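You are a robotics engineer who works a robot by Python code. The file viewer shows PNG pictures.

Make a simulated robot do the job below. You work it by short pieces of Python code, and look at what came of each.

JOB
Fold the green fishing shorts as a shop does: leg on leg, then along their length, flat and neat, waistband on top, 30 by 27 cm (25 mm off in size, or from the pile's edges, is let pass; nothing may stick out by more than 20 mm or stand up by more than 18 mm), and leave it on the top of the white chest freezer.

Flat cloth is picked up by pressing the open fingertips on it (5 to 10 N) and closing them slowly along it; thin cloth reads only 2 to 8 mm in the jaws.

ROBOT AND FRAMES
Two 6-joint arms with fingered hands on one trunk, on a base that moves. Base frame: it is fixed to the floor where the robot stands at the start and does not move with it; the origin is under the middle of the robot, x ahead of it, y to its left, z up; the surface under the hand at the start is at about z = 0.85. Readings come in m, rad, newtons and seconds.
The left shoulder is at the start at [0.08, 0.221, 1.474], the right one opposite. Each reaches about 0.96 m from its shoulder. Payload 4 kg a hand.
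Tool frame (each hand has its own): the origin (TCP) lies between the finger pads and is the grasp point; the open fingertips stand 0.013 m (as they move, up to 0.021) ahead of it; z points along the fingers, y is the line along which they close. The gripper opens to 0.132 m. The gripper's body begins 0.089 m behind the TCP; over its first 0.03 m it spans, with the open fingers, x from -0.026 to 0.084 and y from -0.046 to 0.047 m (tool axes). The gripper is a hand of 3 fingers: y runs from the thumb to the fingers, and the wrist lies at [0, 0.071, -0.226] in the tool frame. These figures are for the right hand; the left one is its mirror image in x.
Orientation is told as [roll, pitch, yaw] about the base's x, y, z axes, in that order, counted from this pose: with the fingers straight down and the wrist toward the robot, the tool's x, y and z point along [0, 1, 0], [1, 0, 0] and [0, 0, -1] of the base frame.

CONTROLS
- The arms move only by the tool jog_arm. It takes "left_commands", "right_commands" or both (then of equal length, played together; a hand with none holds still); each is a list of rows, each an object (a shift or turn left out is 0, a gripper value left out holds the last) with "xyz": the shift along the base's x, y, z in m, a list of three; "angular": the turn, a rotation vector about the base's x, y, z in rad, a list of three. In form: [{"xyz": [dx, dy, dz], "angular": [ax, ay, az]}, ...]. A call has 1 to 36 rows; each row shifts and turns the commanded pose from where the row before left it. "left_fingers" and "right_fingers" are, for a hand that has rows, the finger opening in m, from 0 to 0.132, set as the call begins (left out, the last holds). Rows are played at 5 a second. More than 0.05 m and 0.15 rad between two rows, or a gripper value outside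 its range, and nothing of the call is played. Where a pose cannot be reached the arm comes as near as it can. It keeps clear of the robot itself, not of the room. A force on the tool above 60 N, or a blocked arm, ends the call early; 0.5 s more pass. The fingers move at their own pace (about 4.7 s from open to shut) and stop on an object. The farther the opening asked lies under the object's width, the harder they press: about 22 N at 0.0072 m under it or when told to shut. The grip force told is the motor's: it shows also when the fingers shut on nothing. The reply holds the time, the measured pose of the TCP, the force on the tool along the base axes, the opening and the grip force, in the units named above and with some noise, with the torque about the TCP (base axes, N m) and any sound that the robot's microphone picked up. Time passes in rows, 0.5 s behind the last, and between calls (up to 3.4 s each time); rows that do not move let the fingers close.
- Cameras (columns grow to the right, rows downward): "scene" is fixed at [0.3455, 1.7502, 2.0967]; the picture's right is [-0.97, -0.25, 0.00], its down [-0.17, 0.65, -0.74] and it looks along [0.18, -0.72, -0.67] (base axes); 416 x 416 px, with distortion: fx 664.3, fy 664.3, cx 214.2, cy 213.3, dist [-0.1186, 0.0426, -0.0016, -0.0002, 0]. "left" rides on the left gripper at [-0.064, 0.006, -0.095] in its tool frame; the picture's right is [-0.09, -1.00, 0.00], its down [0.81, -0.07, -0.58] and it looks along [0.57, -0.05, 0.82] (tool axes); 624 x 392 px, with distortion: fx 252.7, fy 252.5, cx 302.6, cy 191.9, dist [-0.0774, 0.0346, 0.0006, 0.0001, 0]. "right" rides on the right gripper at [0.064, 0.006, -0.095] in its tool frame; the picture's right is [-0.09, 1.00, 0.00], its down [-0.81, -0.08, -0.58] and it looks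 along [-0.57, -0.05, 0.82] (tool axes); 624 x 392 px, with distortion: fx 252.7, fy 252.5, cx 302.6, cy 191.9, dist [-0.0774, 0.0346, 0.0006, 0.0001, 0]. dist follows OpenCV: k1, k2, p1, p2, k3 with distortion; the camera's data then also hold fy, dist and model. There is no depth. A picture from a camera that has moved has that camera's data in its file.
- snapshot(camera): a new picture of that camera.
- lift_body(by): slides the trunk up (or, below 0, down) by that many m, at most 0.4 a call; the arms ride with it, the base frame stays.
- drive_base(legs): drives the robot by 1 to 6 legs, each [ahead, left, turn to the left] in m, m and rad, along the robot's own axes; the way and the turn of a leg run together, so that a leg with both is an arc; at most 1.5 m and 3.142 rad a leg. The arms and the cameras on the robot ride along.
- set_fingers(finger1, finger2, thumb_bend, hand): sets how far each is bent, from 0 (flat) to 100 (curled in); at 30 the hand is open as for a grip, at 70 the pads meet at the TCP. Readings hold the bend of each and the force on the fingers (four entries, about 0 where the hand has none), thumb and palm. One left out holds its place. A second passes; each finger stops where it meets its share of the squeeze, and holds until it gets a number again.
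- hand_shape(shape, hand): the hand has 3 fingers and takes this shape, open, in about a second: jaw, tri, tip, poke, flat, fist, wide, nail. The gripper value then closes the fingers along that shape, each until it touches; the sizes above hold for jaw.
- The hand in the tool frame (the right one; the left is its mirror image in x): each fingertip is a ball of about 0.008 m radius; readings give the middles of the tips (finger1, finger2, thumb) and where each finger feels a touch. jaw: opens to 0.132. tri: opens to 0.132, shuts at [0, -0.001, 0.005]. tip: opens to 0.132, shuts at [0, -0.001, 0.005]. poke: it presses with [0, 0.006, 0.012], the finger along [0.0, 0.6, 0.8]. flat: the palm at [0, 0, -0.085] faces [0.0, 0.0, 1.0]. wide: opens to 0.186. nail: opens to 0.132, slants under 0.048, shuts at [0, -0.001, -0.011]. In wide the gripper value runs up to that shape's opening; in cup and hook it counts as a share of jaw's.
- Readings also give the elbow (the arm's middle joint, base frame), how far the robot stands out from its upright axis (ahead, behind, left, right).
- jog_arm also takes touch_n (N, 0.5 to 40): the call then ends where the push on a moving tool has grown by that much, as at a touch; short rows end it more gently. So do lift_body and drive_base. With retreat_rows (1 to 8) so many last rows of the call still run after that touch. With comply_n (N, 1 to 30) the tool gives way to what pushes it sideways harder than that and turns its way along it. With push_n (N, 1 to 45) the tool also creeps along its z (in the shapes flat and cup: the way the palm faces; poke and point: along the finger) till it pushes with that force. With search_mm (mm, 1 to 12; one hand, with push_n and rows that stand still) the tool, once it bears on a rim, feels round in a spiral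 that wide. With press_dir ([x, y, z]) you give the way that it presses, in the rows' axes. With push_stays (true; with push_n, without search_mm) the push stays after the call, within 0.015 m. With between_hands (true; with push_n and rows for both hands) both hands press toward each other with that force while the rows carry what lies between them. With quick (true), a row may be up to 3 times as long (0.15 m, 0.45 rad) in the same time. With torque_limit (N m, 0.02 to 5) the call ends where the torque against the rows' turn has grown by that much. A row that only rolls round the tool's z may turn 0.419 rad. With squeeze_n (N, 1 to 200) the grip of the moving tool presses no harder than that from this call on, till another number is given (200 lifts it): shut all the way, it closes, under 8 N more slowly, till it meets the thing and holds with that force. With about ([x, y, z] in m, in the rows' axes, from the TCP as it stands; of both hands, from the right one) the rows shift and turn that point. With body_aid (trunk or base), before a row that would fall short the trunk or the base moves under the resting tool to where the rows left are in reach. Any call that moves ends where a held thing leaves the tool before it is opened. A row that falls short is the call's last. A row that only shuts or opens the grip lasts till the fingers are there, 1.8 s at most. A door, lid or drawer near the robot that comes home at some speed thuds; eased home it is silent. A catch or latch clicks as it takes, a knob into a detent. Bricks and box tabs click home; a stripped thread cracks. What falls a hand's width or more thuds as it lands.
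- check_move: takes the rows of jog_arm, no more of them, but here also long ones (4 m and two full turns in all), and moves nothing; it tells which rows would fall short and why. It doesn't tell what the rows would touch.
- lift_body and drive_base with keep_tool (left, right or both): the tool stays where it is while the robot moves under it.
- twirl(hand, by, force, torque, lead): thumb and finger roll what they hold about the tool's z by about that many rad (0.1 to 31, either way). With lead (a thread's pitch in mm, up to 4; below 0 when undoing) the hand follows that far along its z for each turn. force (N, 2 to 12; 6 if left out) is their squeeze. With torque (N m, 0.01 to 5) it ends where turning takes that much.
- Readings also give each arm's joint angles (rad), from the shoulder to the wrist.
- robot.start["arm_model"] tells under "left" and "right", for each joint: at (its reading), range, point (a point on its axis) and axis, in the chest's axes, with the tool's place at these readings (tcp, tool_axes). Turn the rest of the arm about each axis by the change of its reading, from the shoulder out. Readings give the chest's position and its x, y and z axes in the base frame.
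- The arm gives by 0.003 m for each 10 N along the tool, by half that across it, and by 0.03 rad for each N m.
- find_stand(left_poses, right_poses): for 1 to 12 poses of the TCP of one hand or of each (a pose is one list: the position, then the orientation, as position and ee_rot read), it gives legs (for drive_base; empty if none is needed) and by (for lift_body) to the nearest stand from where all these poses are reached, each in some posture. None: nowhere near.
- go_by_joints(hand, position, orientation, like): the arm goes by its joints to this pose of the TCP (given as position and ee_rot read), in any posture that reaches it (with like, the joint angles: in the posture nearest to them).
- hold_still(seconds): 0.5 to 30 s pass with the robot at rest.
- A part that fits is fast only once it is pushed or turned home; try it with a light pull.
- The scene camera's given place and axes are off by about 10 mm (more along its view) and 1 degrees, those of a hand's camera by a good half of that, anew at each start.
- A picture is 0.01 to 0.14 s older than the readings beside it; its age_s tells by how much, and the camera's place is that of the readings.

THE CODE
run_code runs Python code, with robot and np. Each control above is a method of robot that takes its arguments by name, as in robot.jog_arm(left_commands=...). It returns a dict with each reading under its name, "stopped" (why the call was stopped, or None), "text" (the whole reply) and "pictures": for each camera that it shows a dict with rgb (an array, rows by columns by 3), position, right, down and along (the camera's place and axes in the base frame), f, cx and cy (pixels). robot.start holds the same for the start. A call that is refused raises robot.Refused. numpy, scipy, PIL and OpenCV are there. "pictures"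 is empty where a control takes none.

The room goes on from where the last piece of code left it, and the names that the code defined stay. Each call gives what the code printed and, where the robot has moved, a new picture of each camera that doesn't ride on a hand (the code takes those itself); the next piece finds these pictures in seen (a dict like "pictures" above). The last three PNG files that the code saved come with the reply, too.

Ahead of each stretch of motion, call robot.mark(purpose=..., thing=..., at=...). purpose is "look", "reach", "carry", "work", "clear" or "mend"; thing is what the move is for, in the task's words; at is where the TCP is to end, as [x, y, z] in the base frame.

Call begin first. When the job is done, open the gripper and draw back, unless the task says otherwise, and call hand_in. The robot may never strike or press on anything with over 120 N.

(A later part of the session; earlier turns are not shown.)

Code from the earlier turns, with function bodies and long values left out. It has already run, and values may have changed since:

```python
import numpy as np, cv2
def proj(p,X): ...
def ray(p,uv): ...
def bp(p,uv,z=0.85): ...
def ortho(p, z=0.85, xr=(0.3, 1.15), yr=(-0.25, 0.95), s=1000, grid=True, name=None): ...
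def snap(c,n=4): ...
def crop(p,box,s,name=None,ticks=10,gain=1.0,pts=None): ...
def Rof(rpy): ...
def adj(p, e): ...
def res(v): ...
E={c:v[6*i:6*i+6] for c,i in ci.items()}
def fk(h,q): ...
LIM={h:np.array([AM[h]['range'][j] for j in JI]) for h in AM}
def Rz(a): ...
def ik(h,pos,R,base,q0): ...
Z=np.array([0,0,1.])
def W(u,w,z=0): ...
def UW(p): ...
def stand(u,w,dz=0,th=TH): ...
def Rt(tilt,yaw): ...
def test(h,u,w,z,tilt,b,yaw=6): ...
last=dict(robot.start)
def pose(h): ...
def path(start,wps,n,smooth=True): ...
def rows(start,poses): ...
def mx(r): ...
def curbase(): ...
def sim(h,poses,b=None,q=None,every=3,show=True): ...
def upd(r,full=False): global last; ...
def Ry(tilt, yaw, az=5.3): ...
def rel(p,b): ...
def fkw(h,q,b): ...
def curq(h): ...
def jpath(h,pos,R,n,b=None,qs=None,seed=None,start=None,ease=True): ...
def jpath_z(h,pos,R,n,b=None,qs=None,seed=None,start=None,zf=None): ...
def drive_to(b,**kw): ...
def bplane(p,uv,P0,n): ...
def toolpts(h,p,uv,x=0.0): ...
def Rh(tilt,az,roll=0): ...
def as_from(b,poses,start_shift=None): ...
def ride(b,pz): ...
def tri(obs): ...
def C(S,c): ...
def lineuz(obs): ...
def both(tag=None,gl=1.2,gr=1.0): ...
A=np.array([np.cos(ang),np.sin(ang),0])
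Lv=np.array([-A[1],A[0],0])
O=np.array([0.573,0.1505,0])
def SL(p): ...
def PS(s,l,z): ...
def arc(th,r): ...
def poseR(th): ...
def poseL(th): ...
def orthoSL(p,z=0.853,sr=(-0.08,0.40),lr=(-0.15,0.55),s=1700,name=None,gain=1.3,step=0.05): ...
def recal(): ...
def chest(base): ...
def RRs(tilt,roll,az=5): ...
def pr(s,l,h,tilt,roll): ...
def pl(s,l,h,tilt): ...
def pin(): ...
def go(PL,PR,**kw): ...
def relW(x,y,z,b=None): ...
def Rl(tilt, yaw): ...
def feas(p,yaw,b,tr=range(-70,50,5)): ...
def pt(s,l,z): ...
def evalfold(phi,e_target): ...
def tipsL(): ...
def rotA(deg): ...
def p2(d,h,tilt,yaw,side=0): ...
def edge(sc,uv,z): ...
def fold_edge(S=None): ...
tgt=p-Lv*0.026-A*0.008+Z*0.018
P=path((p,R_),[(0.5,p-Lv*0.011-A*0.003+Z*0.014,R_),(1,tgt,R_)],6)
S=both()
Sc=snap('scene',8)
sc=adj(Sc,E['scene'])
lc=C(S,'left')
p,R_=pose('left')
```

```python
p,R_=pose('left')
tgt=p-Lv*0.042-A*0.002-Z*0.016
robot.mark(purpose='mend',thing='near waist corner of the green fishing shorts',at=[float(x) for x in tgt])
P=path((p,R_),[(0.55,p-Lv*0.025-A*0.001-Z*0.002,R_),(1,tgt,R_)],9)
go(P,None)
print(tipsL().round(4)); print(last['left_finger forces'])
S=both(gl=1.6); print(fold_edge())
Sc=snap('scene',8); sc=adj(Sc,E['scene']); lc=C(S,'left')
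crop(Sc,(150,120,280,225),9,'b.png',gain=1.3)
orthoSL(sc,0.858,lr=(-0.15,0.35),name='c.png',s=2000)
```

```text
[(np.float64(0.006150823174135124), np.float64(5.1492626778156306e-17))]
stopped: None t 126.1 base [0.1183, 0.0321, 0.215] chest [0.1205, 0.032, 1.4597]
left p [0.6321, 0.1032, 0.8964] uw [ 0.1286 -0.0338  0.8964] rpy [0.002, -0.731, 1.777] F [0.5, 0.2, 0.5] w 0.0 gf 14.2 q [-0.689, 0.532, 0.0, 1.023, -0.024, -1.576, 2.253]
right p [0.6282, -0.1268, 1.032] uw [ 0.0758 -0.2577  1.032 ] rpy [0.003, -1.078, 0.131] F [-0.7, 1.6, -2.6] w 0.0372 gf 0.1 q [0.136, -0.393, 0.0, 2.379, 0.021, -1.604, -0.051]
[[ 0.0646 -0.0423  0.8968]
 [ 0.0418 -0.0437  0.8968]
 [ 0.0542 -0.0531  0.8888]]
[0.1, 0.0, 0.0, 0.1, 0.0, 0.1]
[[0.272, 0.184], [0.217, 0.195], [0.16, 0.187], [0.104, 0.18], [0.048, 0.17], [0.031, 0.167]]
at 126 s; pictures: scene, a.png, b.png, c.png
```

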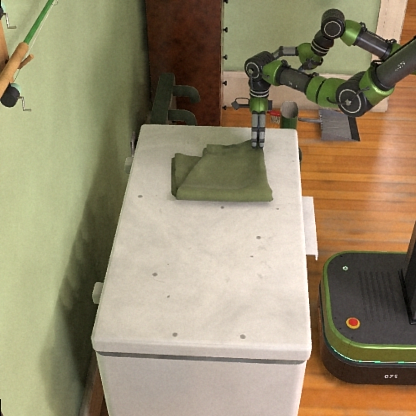

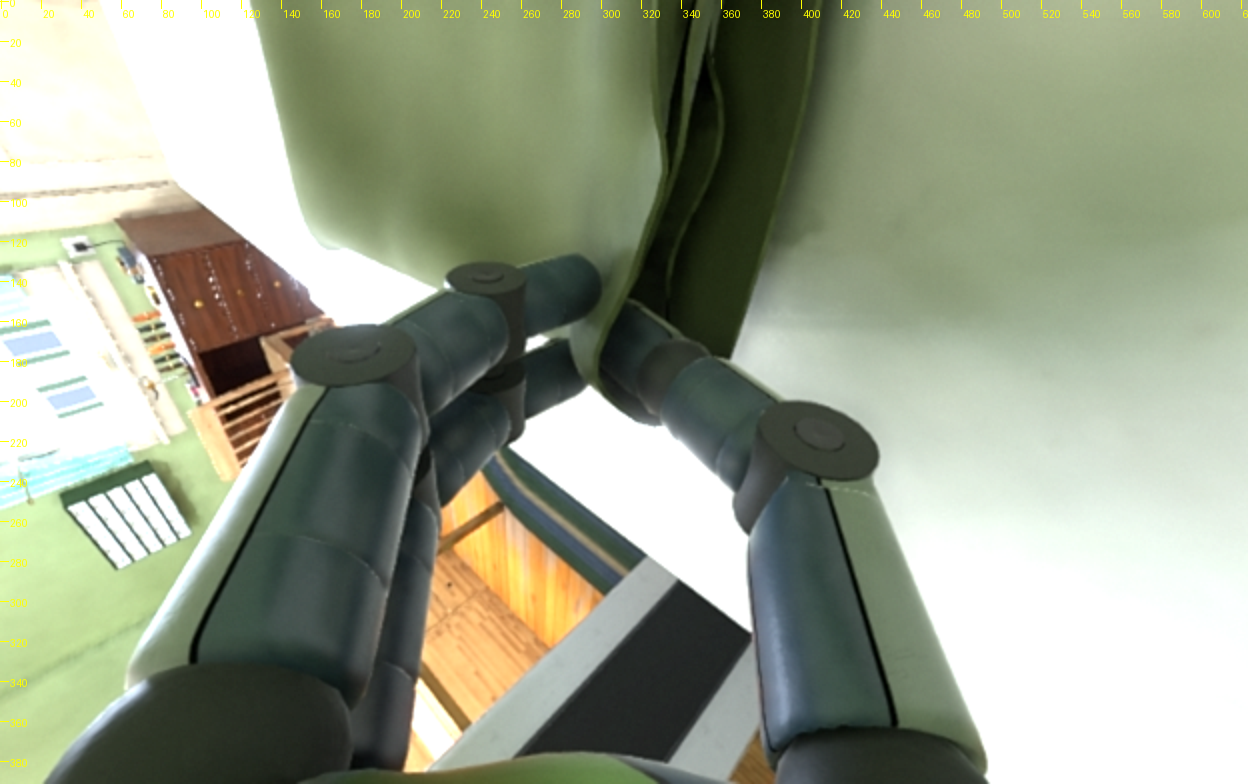

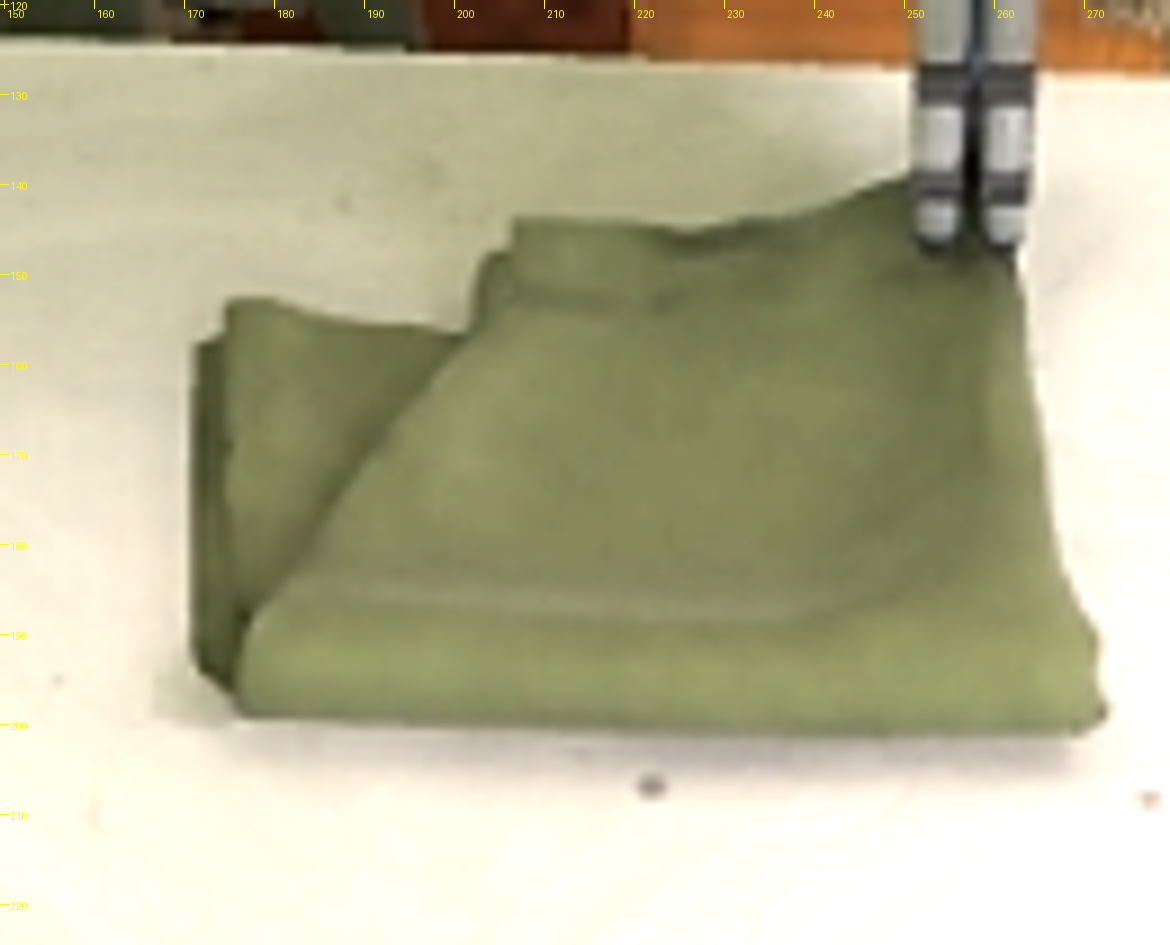

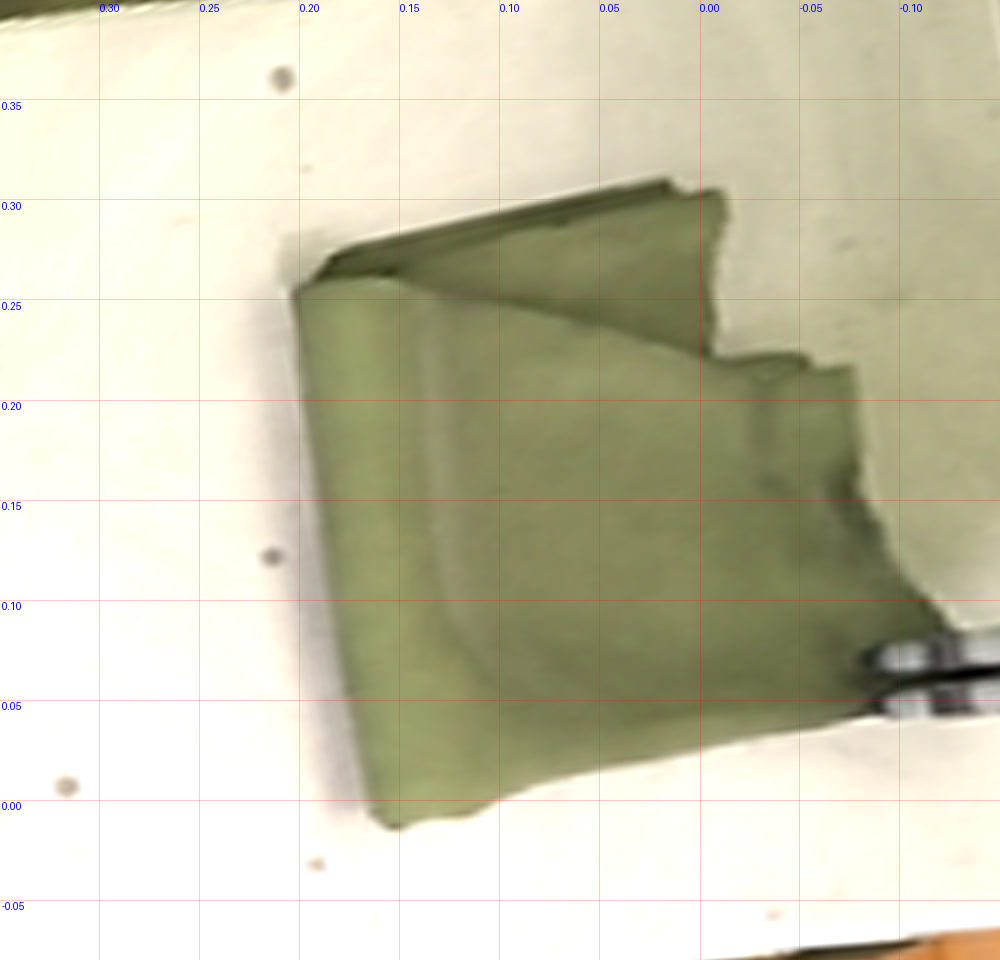

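```python
pts={}
for uv in [(367,178),(380,130),(392,90),(402,45),(409,0)]:
    print(uv,[SL(bp(lc,[uv],z))[0].round(3).tolist() for z in (0.850,0.856,0.865)])
for nm,uv,z in [('far waist corner',(206.5,143.5),0.872),('far waist corner',(206.5,143.5),0.865),('far waist lower',(204,147.5),0.855),('mid edge',(226,145),0.868),('hem outer',(175,152.7),0.863),('hem outer low',(171.2,157.7),0.852),('hem mid',(201,156.3),0.855),('crotch',(272.6,198.5),0.858),('far crease',(175.7,199),0.856),('far side',(171,192),0.852)]:
    print(nm,z,SL(bp(sc,[uv],z))[0].round(3))
crop(S['left'],(200,0,480,260),4,'a.png',gain=2.0,ticks=20)
```

```text
(367, 178) [[0.042, -0.067, 0.85], [0.045, -0.069, 0.856], [0.051, -0.072, 0.865]]
(380, 130) [[0.071, -0.063, 0.85], [0.074, -0.065, 0.856], [0.077, -0.069, 0.865]]
(392, 90) [[0.092, -0.062, 0.85], [0.093, -0.064, 0.856], [0.096, -0.067, 0.865]]
(402, 45) [[0.111, -0.058, 0.85], [0.112, -0.061, 0.856], [0.112, -0.064, 0.865]]
(409, 0) [[0.127, -0.054, 0.85], [0.127, -0.057, 0.856], [0.127, -0.061, 0.865]]
far waist corner 0.872 [ 0.215 -0.058  0.872]
far waist corner 0.865 [ 0.216 -0.067  0.865]
far waist lower 0.855 [ 0.223 -0.058  0.855]
mid edge 0.868 [ 0.155 -0.066  0.868]
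hem outer 0.863 [ 0.304 -0.005  0.863]
hem outer low 0.852 [0.313 0.008 0.852]
hem mid 0.855 [ 0.224 -0.012  0.855]
crotch 0.858 [-0.015  0.152  0.858]
far crease 0.856 [0.257 0.202 0.856]
far side 0.852 [0.278 0.169 0.852]
at 126 s; pictures: a.png
```

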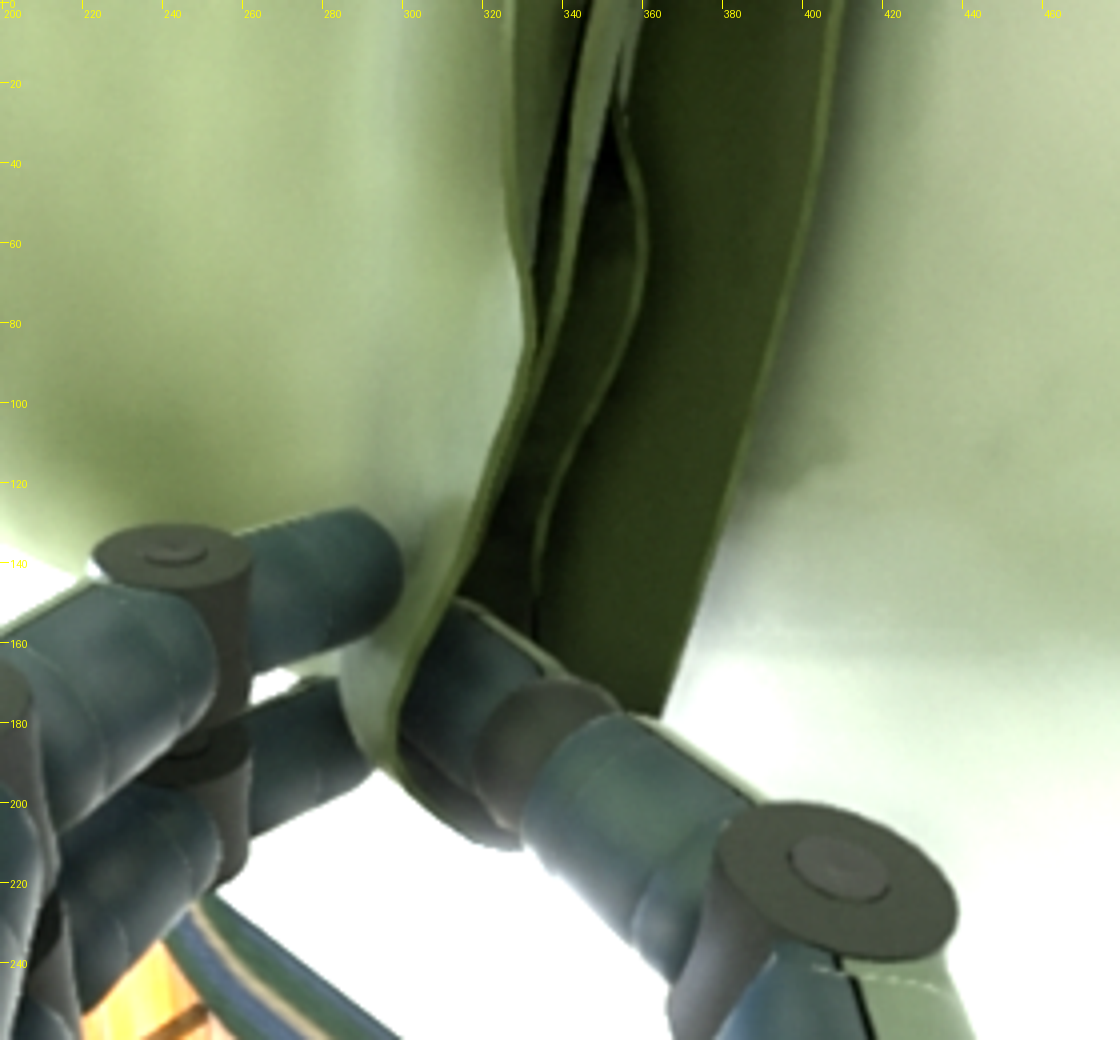

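```python
p,R_=pose('left')
dpl=-(Lv*np.cos(np.radians(8))-A*np.sin(np.radians(8)))   # pull direction, square to the crease
p1=p+dpl*0.003-Z*0.0115
robot.mark(purpose='mend',thing='near waist corner of the green fishing shorts',at=[float(x) for x in p1])
go(path((p,R_),[(1,p1,R_)],3),None)
p,R_=pose('left')
p2_=p+dpl*0.045
p3=p+dpl*0.06+Z*0.07
robot.mark(purpose='clear',thing='green fishing shorts',at=[float(x) for x in p3])
P=[(p,R_)]*3+path((p,R_),[(0.3,p+dpl*0.012,R_),(0.62,p2_,R_),(1,p3,R_)],13)
go(P,None,left_fingers=0.034)
print(tipsL().round(4)); print(last['left_finger forces'])
S=both(gl=1.3); print(fold_edge())
Sc=snap('scene',8); sc=adj(Sc,E['scene']); lc=C(S,'left')
crop(Sc,(150,120,280,225),9,'b.png',gain=1.3)
orthoSL(sc,0.858,lr=(-0.15,0.35),name='c.png',s=2000)
```

```text
[(np.float64(0.0039616214413349254), np.float64(3.641606698219957e-17))]
stopped: None t 127.1 base [0.1183, 0.0321, 0.215] chest [0.1204, 0.032, 1.4597]
left p [0.6329, 0.1002, 0.8853] uw [ 0.1287 -0.0369  0.8853] rpy [0.002, -0.731, 1.777] F [0.8, -0.6, 0.2] w 0.0 gf 13.9 q [-0.695, 0.546, 0.0, 0.969, -0.024, -1.534, 2.258]
right p [0.6282, -0.1268, 1.032] uw [ 0.0758 -0.2577  1.032 ] rpy [0.003, -1.078, 0.131] F [-0.6, 1.3, -2.5] w 0.0372 gf 0.0 q [0.136, -0.393, 0.0, 2.379, 0.021, -1.604, -0.051]
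[(np.float64(0.021380274511943177), np.float64(3.641606698219957e-17))]
stopped: None t 131.5 base [0.1183, 0.0321, 0.215] chest [0.1205, 0.0317, 1.4597]
left p [0.647, 0.0414, 0.9551] uw [ 0.13   -0.0974  0.9551] rpy [0.002, -0.73, 1.777] F [0.2, -0.6, 0.0] w 0.0345 gf 0.0 q [-0.768, 0.672, 0.0, 0.955, -0.021, -1.648, 2.33]
right p [0.6282, -0.1269, 1.0319] uw [ 0.0757 -0.2578  1.0319] rpy [0.003, -1.078, 0.131] F [-0.6, 1.5, -2.5] w 0.0372 gf 0.1 q [0.136, -0.393, 0.0, 2.379, 0.021, -1.604, -0.049]
[[ 0.0735 -0.0928  0.9685]
 [ 0.0491 -0.0952  0.9681]
 [ 0.065  -0.1318  0.935 ]]
[0.0, 0.0, 0.1, 0.0, 0.0, 0.1]
[[0.272, 0.184], [0.217, 0.195], [0.16, 0.188], [0.104, 0.179], [0.048, 0.17], [0.031, 0.166]]
at 132 s; pictures: scene, a.png, b.png, c.png
```

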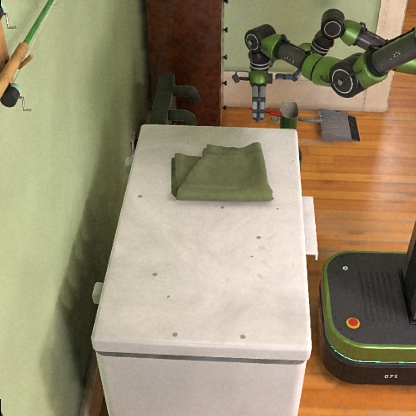

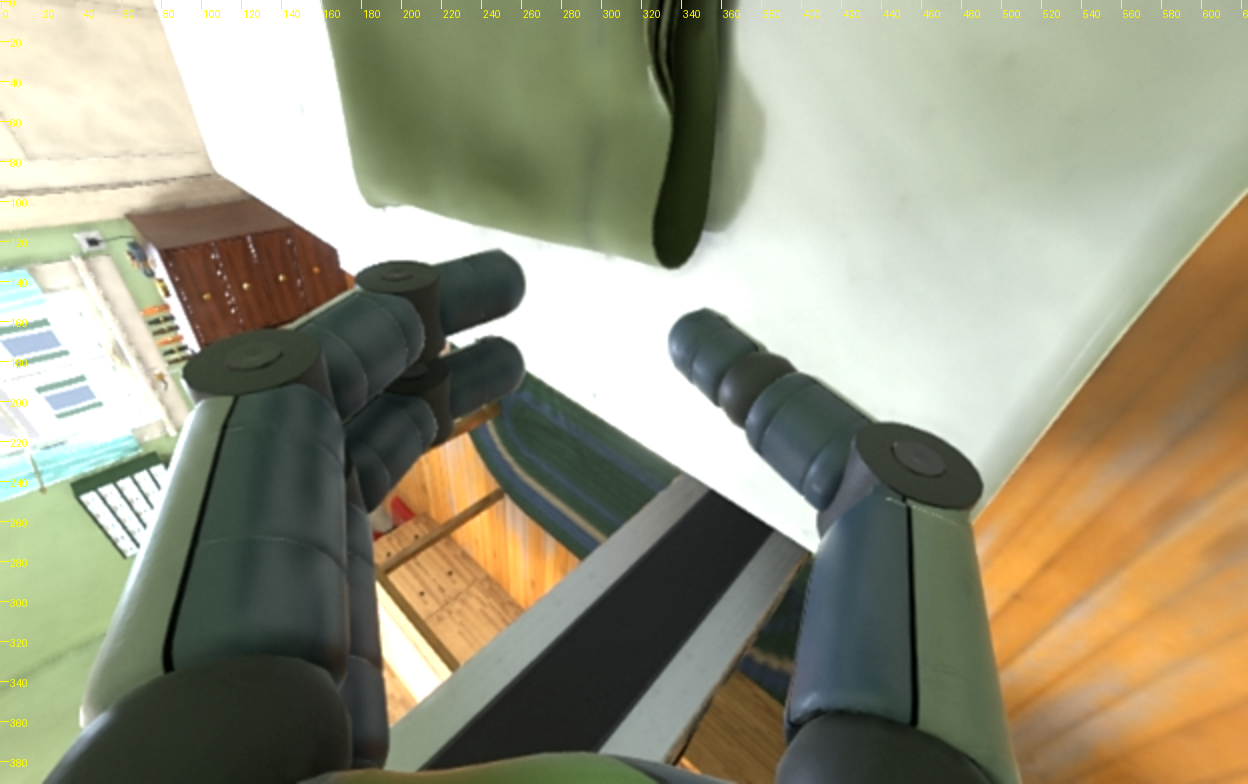

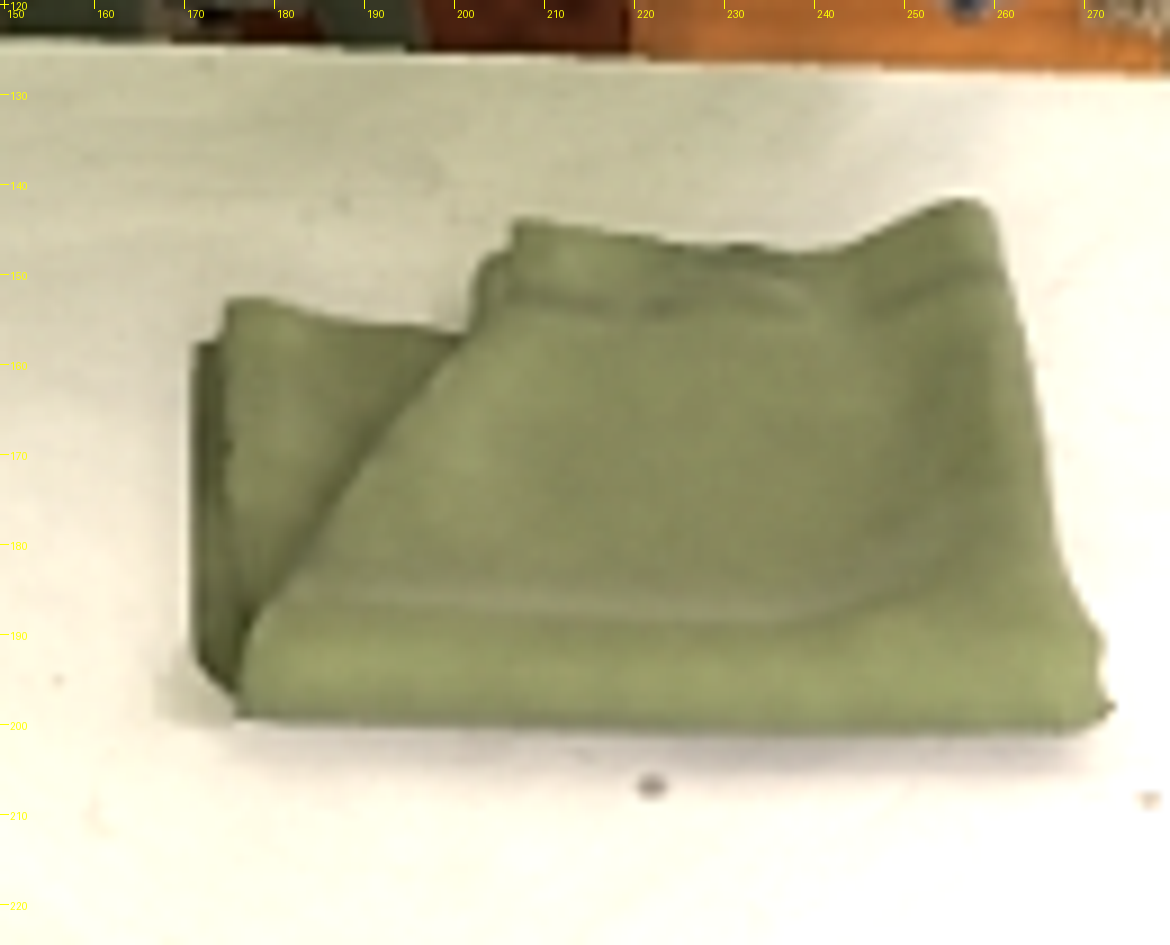

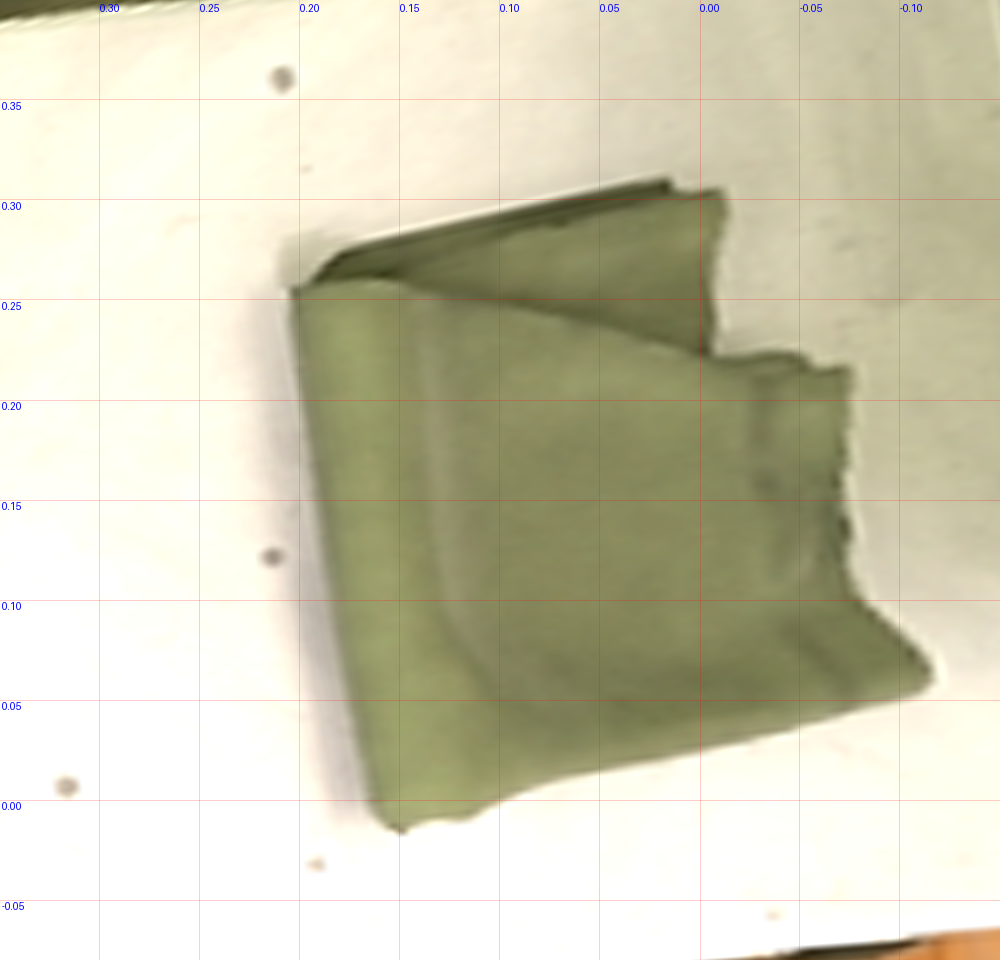

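```python
L8=snap('left',8); lc=adj(L8,E['left'])
crop(L8,(280,0,420,150),7,'a.png',gain=1.8,ticks=10)
crop(L8,(150,0,420,150),4,'c.png',gain=1.0,ticks=10)
print('cam',SL(np.array(lc['position'])))
def ray_pts(c,uv,zs): return [SL(bp(c,[uv],z))[0].round(3).tolist() for z in zs]
for uv in [(327,120),(330,131),(336,134),(345,130),(352,115),(358,70),(358,20),(335,60)]:
    print(uv,ray_pts(lc,uv,(0.85,0.86,0.87,0.88,0.89,0.90)))
for uv in [(256.5,141.5),(259.5,143.5),(250,143.5),(242,147.3)]:
    print(uv,ray_pts(sc,uv,(0.85,0.86,0.87,0.88,0.89,0.90)))
```

```text
cam [ 0.1311 -0.1713  1.0334]
(327, 120) [[0.043, -0.055, 0.85], [0.048, -0.062, 0.86], [0.053, -0.068, 0.87], [0.058, -0.074, 0.88], [0.062, -0.081, 0.89], [0.067, -0.087, 0.9]]
(330, 131) [[0.035, -0.061, 0.85], [0.04, -0.067, 0.86], [0.046, -0.073, 0.87], [0.051, -0.079, 0.88], [0.056, -0.085, 0.89], [0.061, -0.091, 0.9]]
(336, 134) [[0.035, -0.068, 0.85], [0.041, -0.074, 0.86], [0.046, -0.079, 0.87], [0.051, -0.085, 0.88], [0.056, -0.091, 0.89], [0.061, -0.096, 0.9]]
(345, 130) [[0.043, -0.076, 0.85], [0.048, -0.081, 0.86], [0.052, -0.086, 0.87], [0.057, -0.091, 0.88], [0.062, -0.097, 0.89], [0.067, -0.102, 0.9]]
(352, 115) [[0.057, -0.078, 0.85], [0.061, -0.083, 0.86], [0.065, -0.088, 0.87], [0.069, -0.093, 0.88], [0.073, -0.098, 0.89], [0.078, -0.103, 0.9]]
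(358, 70) [[0.091, -0.071, 0.85], [0.093, -0.077, 0.86], [0.095, -0.082, 0.87], [0.098, -0.088, 0.88], [0.1, -0.093, 0.89], [0.102, -0.099, 0.9]]
(358, 20) [[0.122, -0.06, 0.85], [0.122, -0.066, 0.86], [0.123, -0.072, 0.87], [0.123, -0.078, 0.88], [0.124, -0.084, 0.89], [0.124, -0.09, 0.9]]
(335, 60) [[0.092, -0.049, 0.85], [0.094, -0.056, 0.86], [0.096, -0.062, 0.87], [0.098, -0.069, 0.88], [0.101, -0.076, 0.89], [0.103, -0.082, 0.9]]
(256.5, 141.5) [[0.065, -0.128, 0.85], [0.064, -0.114, 0.86], [0.063, -0.1, 0.87], [0.062, -0.086, 0.88], [0.061, -0.072, 0.89], [0.059, -0.058, 0.9]]
(259.5, 143.5) [[0.055, -0.119, 0.85], [0.054, -0.105, 0.86], [0.052, -0.091, 0.87], [0.051, -0.077, 0.88], [0.05, -0.063, 0.89], [0.049, -0.049, 0.9]]
(250, 143.5) [[0.084, -0.113, 0.85], [0.083, -0.099, 0.86], [0.082, -0.085, 0.87], [0.08, -0.071, 0.88], [0.079, -0.058, 0.89], [0.078, -0.044, 0.9]]
(242, 147.3) [[0.107, -0.088, 0.85], [0.105, -0.074, 0.86], [0.103, -0.061, 0.87], [0.102, -0.047, 0.88], [0.1, -0.033, 0.89], [0.099, -0.02, 0.9]]
at 132 s; pictures: a.png, c.png
```

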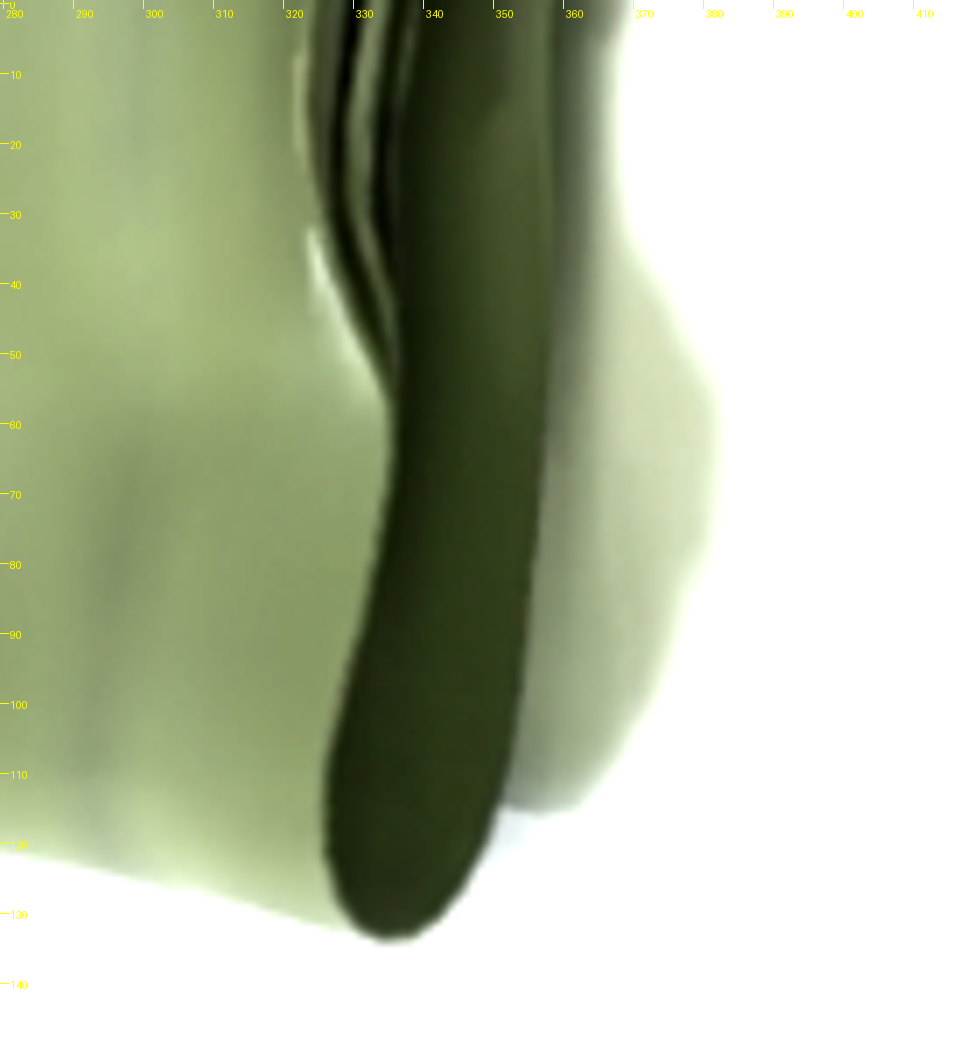

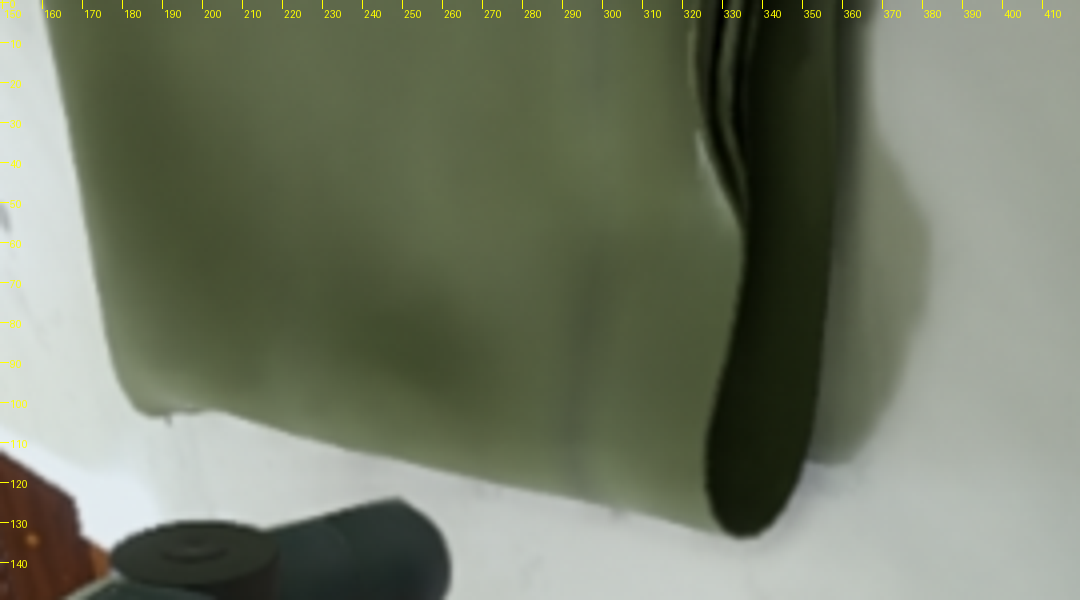

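```python
s0=adj(robot.start['pictures']['scene'],E['scene'])
orthoSL(s0,0.851,sr=(-0.45,0.40),lr=(-0.15,0.65),s=1300,name='a.png',gain=1.2)
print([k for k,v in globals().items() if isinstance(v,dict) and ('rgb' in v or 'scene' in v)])
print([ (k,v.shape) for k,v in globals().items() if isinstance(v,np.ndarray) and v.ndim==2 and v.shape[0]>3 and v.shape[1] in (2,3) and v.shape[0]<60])
```

```text
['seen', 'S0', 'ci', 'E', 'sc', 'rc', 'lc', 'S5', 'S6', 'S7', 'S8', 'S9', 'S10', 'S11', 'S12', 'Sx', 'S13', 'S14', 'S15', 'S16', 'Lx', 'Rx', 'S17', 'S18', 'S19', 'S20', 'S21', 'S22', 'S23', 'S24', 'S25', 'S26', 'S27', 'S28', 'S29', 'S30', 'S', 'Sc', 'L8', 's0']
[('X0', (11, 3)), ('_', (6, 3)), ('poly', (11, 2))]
at 132 s; pictures: a.png
```

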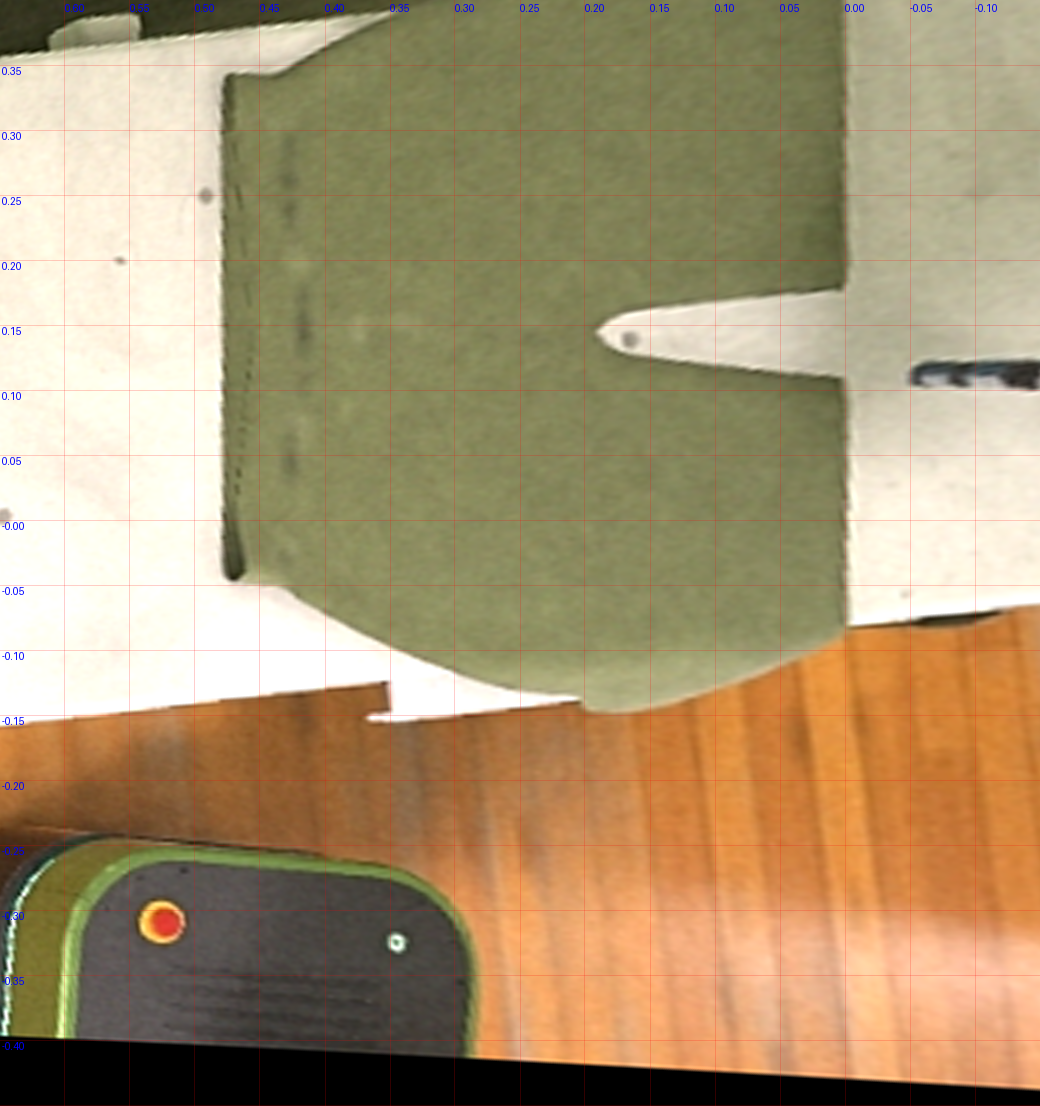

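```python
az2=np.radians(5.3+8.4); U2=np.array([np.cos(az2),np.sin(az2),0]); V2=np.array([-np.sin(az2),np.cos(az2),0])
def PP(u,v,z): return O+U2*u+V2*v+Z*z
def UV(p): p=np.asarray(p); d=p-O; return np.stack([d@U2,d@V2,p[...,2]],-1)
p,R_=pose('left')
print(O)
for nm,uv,x in [('tip',(347,170),0.0),('j2',(376,193),0.0),('mid',(402,212),0.0),('knuckle',(459,228),-0.012),('lower',(452,360),-0.012)]:
    q=bplane(lc,[uv],p+R_[:,0]*x,R_[:,0])[0]; print(nm,((q-p)@R_).round(4))
print(last['left_fingertips'],last['left_bend'])
for uv in [(323,5),(324,25),(331,48)]:
    print(uv,[UV(bp(lc,[uv],z))[0].round(3).tolist() for z in (0.858,0.865,0.872)])
print(UV(PS(0.0605,-0.078,0.885)),UV(PS(0.046,-0.079,0.87)),UV(PS(0.122,-0.061,0.852)),UV(PS(0.223,-0.058,0.855)))
```

```text
[0.573  0.1505 0.    ]
tip [-0.     -0.0228  0.0079]
j2 [ 0.     -0.033  -0.0105]
mid [ 0.     -0.0409 -0.0228]
knuckle [-0.012  -0.0484 -0.0443]
lower [-0.012  -0.0272 -0.0817]
[[-0.0124, 0.0249, 0.0043], [0.0121, 0.0249, 0.0049], [0.0005, -0.0256, 0.004]] [60.0, 59.0, 60.0]
(323, 5) [[0.12, -0.051, 0.858], [0.119, -0.057, 0.865], [0.118, -0.062, 0.872]]
(324, 25) [[0.107, -0.054, 0.858], [0.107, -0.059, 0.865], [0.107, -0.065, 0.872]]
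(331, 48) [[0.093, -0.062, 0.858], [0.093, -0.068, 0.865], [0.093, -0.073, 0.872]]
[ 0.0485 -0.086   0.885 ] [ 0.034  -0.0849  0.87  ] [ 0.1118 -0.0782  0.852 ] [ 0.2121 -0.09    0.855 ]
at 132 s; pictures: none, as the robot has not moved
```

```python
print(np.round(Rh(42,103.7),3),'\n',np.round(Rl(-42,103.7),3))
YW=13.7
def thumb_pose(u,v,z,R,op): 
    return PP(u,v,z)-R@np.array([0,-(op/2+0.0085),0.004]),R
RLa=Rl(-45,YW); RRa=Rl(-42,YW+90)
La=thumb_pose(-0.035,0.085,0.885,RLa,0.06); Ra=thumb_pose(0.047,-0.125,0.878,RRa,0.037)
print(UV(La[0]),UV(Ra[0]),UV(pose('left')[0]),UV(pose('right')[0]))
pl=pose('left'); pr=pose('right')
n=20
PLn=path(pl,[(0.35,PP(0.01,-0.02,0.975),Rl(-43,65)),(0.8,La[0]+Z*0.01,RLa),(1,La[0],RLa)],n)
PRn=path(pr,[(0.25,pr[0]+U2*0.005,Rl(-57,22)),(0.75,PP(0.04,-0.16,0.965),Rl(-44,92)),(1,Ra[0],RRa)],n)
sim('left',PLn,every=3); sim('right',PRn,every=3)
print(LIM['right'],LIM['left'])
print(robot.check_move(left_commands=rows(pl,PLn),right_commands=rows(pr,PRn))['text'])
```

```text
[[-0.972 -0.176 -0.158]
 [-0.237  0.722  0.65 ]
 [-0.     0.669 -0.743]] 
 [[-0.972 -0.176 -0.158]
 [-0.237  0.722  0.65 ]
 [ 0.     0.669 -0.743]]
[-0.0106  0.085   0.9151] [ 0.047  -0.1076  0.899 ] [ 0.0461 -0.1235  0.9551] [-0.0121 -0.2826  1.0319]
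left 0 [ 0.123 -0.082  0.961] q [-0.77  0.59  1.11 -0.03 -1.72  2.24] err 0.000 marg 0.28 elb [-0.13  0.06  1.17] wr [ 0.11 -0.18  1.18]
left 3 [ 0.105 -0.036  0.972] q [-0.76  0.39  1.46 -0.04 -1.87  1.95] err 0.000 marg 0.14 elb [-0.18  0.1   1.13] wr [ 0.07 -0.13  1.19]
left 6 [0.091 0.005 0.975] q [-0.74  0.22  1.71 -0.06 -1.94  1.64] err 0.000 marg 0.07 elb [-0.22  0.15  1.1 ] wr [ 0.03 -0.08  1.19]
left 9 [0.08  0.05  0.964] q [-0.67  0.04  1.91 -0.07 -1.93  1.27] err 0.000 marg 0.08 elb [-0.27  0.2   1.09] wr [-0.   -0.01  1.18]
left 12 [0.072 0.091 0.942] q [-0.55 -0.13  2.02 -0.06 -1.84  0.86] err 0.000 marg 0.17 elb [-0.32  0.23  1.08] wr [-0.03  0.06  1.15]
left 15 [0.068 0.11  0.925] q [-0.43 -0.23  2.06 -0.04 -1.75  0.44] err 0.000 marg 0.26 elb [-0.35  0.25  1.09] wr [-0.04  0.11  1.13]
left 18 [0.068 0.11  0.917] q [-0.43 -0.23  2.04 -0.04 -1.72  0.45] err 0.000 marg 0.28 elb [-0.35  0.25  1.09] wr [-0.04  0.11  1.13]
left 19 [0.068 0.11  0.915] q [-0.43 -0.23  2.03 -0.04 -1.72  0.45] err 0.000 marg 0.29 elb [-0.35  0.25  1.09] wr [-0.04  0.11  1.12]
right 0 [ 0.077 -0.258  1.032] q [ 0.18 -0.38  2.38  0.05 -1.64 -0.13] err 0.000 marg 0.19 elb [-0.41 -0.2   1.1 ] wr [-0.09 -0.25  1.2 ]
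right 3 [ 0.08  -0.258  1.032] q [ 0.26 -0.32  2.36  0.12 -1.75 -0.34] err 0.000 marg 0.21 elb [-0.38 -0.19  1.09] wr [-0.07 -0.28  1.21]
right 6 [ 0.086 -0.248  1.028] q [ 0.33 -0.21  2.29  0.16 -1.87 -0.68] err 0.000 marg 0.14 elb [-0.35 -0.2   1.08] wr [-0.05 -0.3   1.22]
right 9 [ 0.101 -0.21   1.01 ] q [ 0.26 -0.1   2.15  0.15 -1.93 -0.98] err 0.000 marg 0.08 elb [-0.3  -0.21  1.08] wr [ 0.   -0.3   1.21]
right 12 [ 0.117 -0.161  0.984] q [ 0.13  0.03  1.96  0.11 -1.94 -1.24] err 0.000 marg 0.07 elb [-0.26 -0.22  1.09] wr [ 0.07 -0.26  1.19]
right 15 [ 0.127 -0.123  0.955] q [ 0.03  0.12  1.78  0.07 -1.89 -1.44] err 0.000 marg 0.11 elb [-0.22 -0.22  1.09] wr [ 0.11 -0.23  1.17]
right 18 [ 0.13  -0.091  0.914] q [-0.05  0.15  1.63  0.04 -1.78 -1.49] err 0.000 marg 0.23 elb [-0.21 -0.21  1.09] wr [ 0.13 -0.19  1.13]
right 19 [ 0.131 -0.081  0.899] q [-0.08  0.16  1.58  0.04 -1.74 -1.51] err 0.000 marg 0.27 elb [-0.21 -0.21  1.09] wr [ 0.13 -0.18  1.11]
[[-1.8675  1.8675]
 [-1.1519  2.1642]
 [ 0.0349  2.5656]
 [-2.8623  2.8623]
 [-2.0071  2.0071]
 [-3.002   3.002 ]] [[-1.8675  1.8675]
 [-1.1519  2.1642]
 [ 0.0349  2.5656]
 [-2.8623  2.8623]
 [-2.0071  2.0071]
 [-3.002   3.002 ]]
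every row is in reach
left fingertips at the last pose, as now bent (base frame): [[0.566, 0.224, 0.929], [0.56, 0.247, 0.929], [0.527, 0.227, 0.894]]
right fingertips at the last pose, as now bent (base frame): [[0.627, 0.078, 0.913], [0.651, 0.082, 0.912], [0.648, 0.042, 0.878]]
at 132 s; pictures: scene
```

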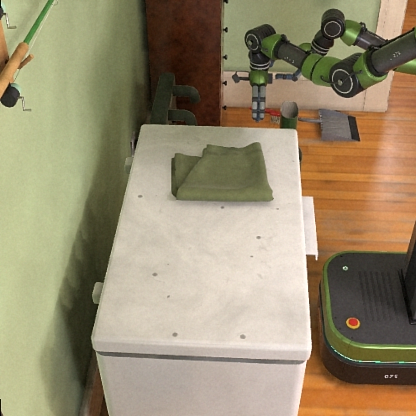

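```python
robot.mark(purpose='mend',thing='green fishing shorts: hold the legs and draw the waistband to 27 cm',at=[float(x) for x in Ra[0]])
go(PLn,PRn,left_fingers=0.06,right_fingers=0.037)
def tipsUV(h):
    p,R_=pose(h); return UV(p+np.array(last[h+'_fingertips'])@R_.T).round(4)
print(tipsUV('left'),tipsUV('right'))
S=both(gl=1.3,gr=1.3); S31=S
```

```text
[(np.float64(0.018175072206106473), np.float64(0.09955422724072595)), (np.float64(0.019447348077963368), np.float64(0.12399726001458511))]
stopped: None t 136.8 base [0.1183, 0.0321, 0.215] chest [0.1202, 0.0333, 1.4597]
left p [0.5421, 0.2304, 0.9153] uw [0.0677 0.1096 0.9153] rpy [0.002, -0.784, 0.237] F [-0.1, 0.1, 0.4] w 0.0597 gf 0.0 q [-0.429, -0.232, 0.0, 2.03, -0.04, -1.717, 0.445]
right p [0.6434, 0.0582, 0.8993] uw [ 0.13   -0.0802  0.8993] rpy [0.005, -0.735, 1.81] F [-1.7, 0.9, -0.5] w 0.0384 gf 0.0 q [-0.079, 0.164, 0.0, 1.574, 0.037, -1.737, -1.513]
[[ 0.0198  0.0725  0.9391]
 [ 0.0191  0.0969  0.9386]
 [-0.0356  0.0851  0.8855]] [[ 0.0341 -0.0842  0.9136]
 [ 0.0582 -0.0828  0.9129]
 [ 0.0465 -0.1237  0.8769]]
at 137 s; pictures: scene, a.png, b.png, c.png
```

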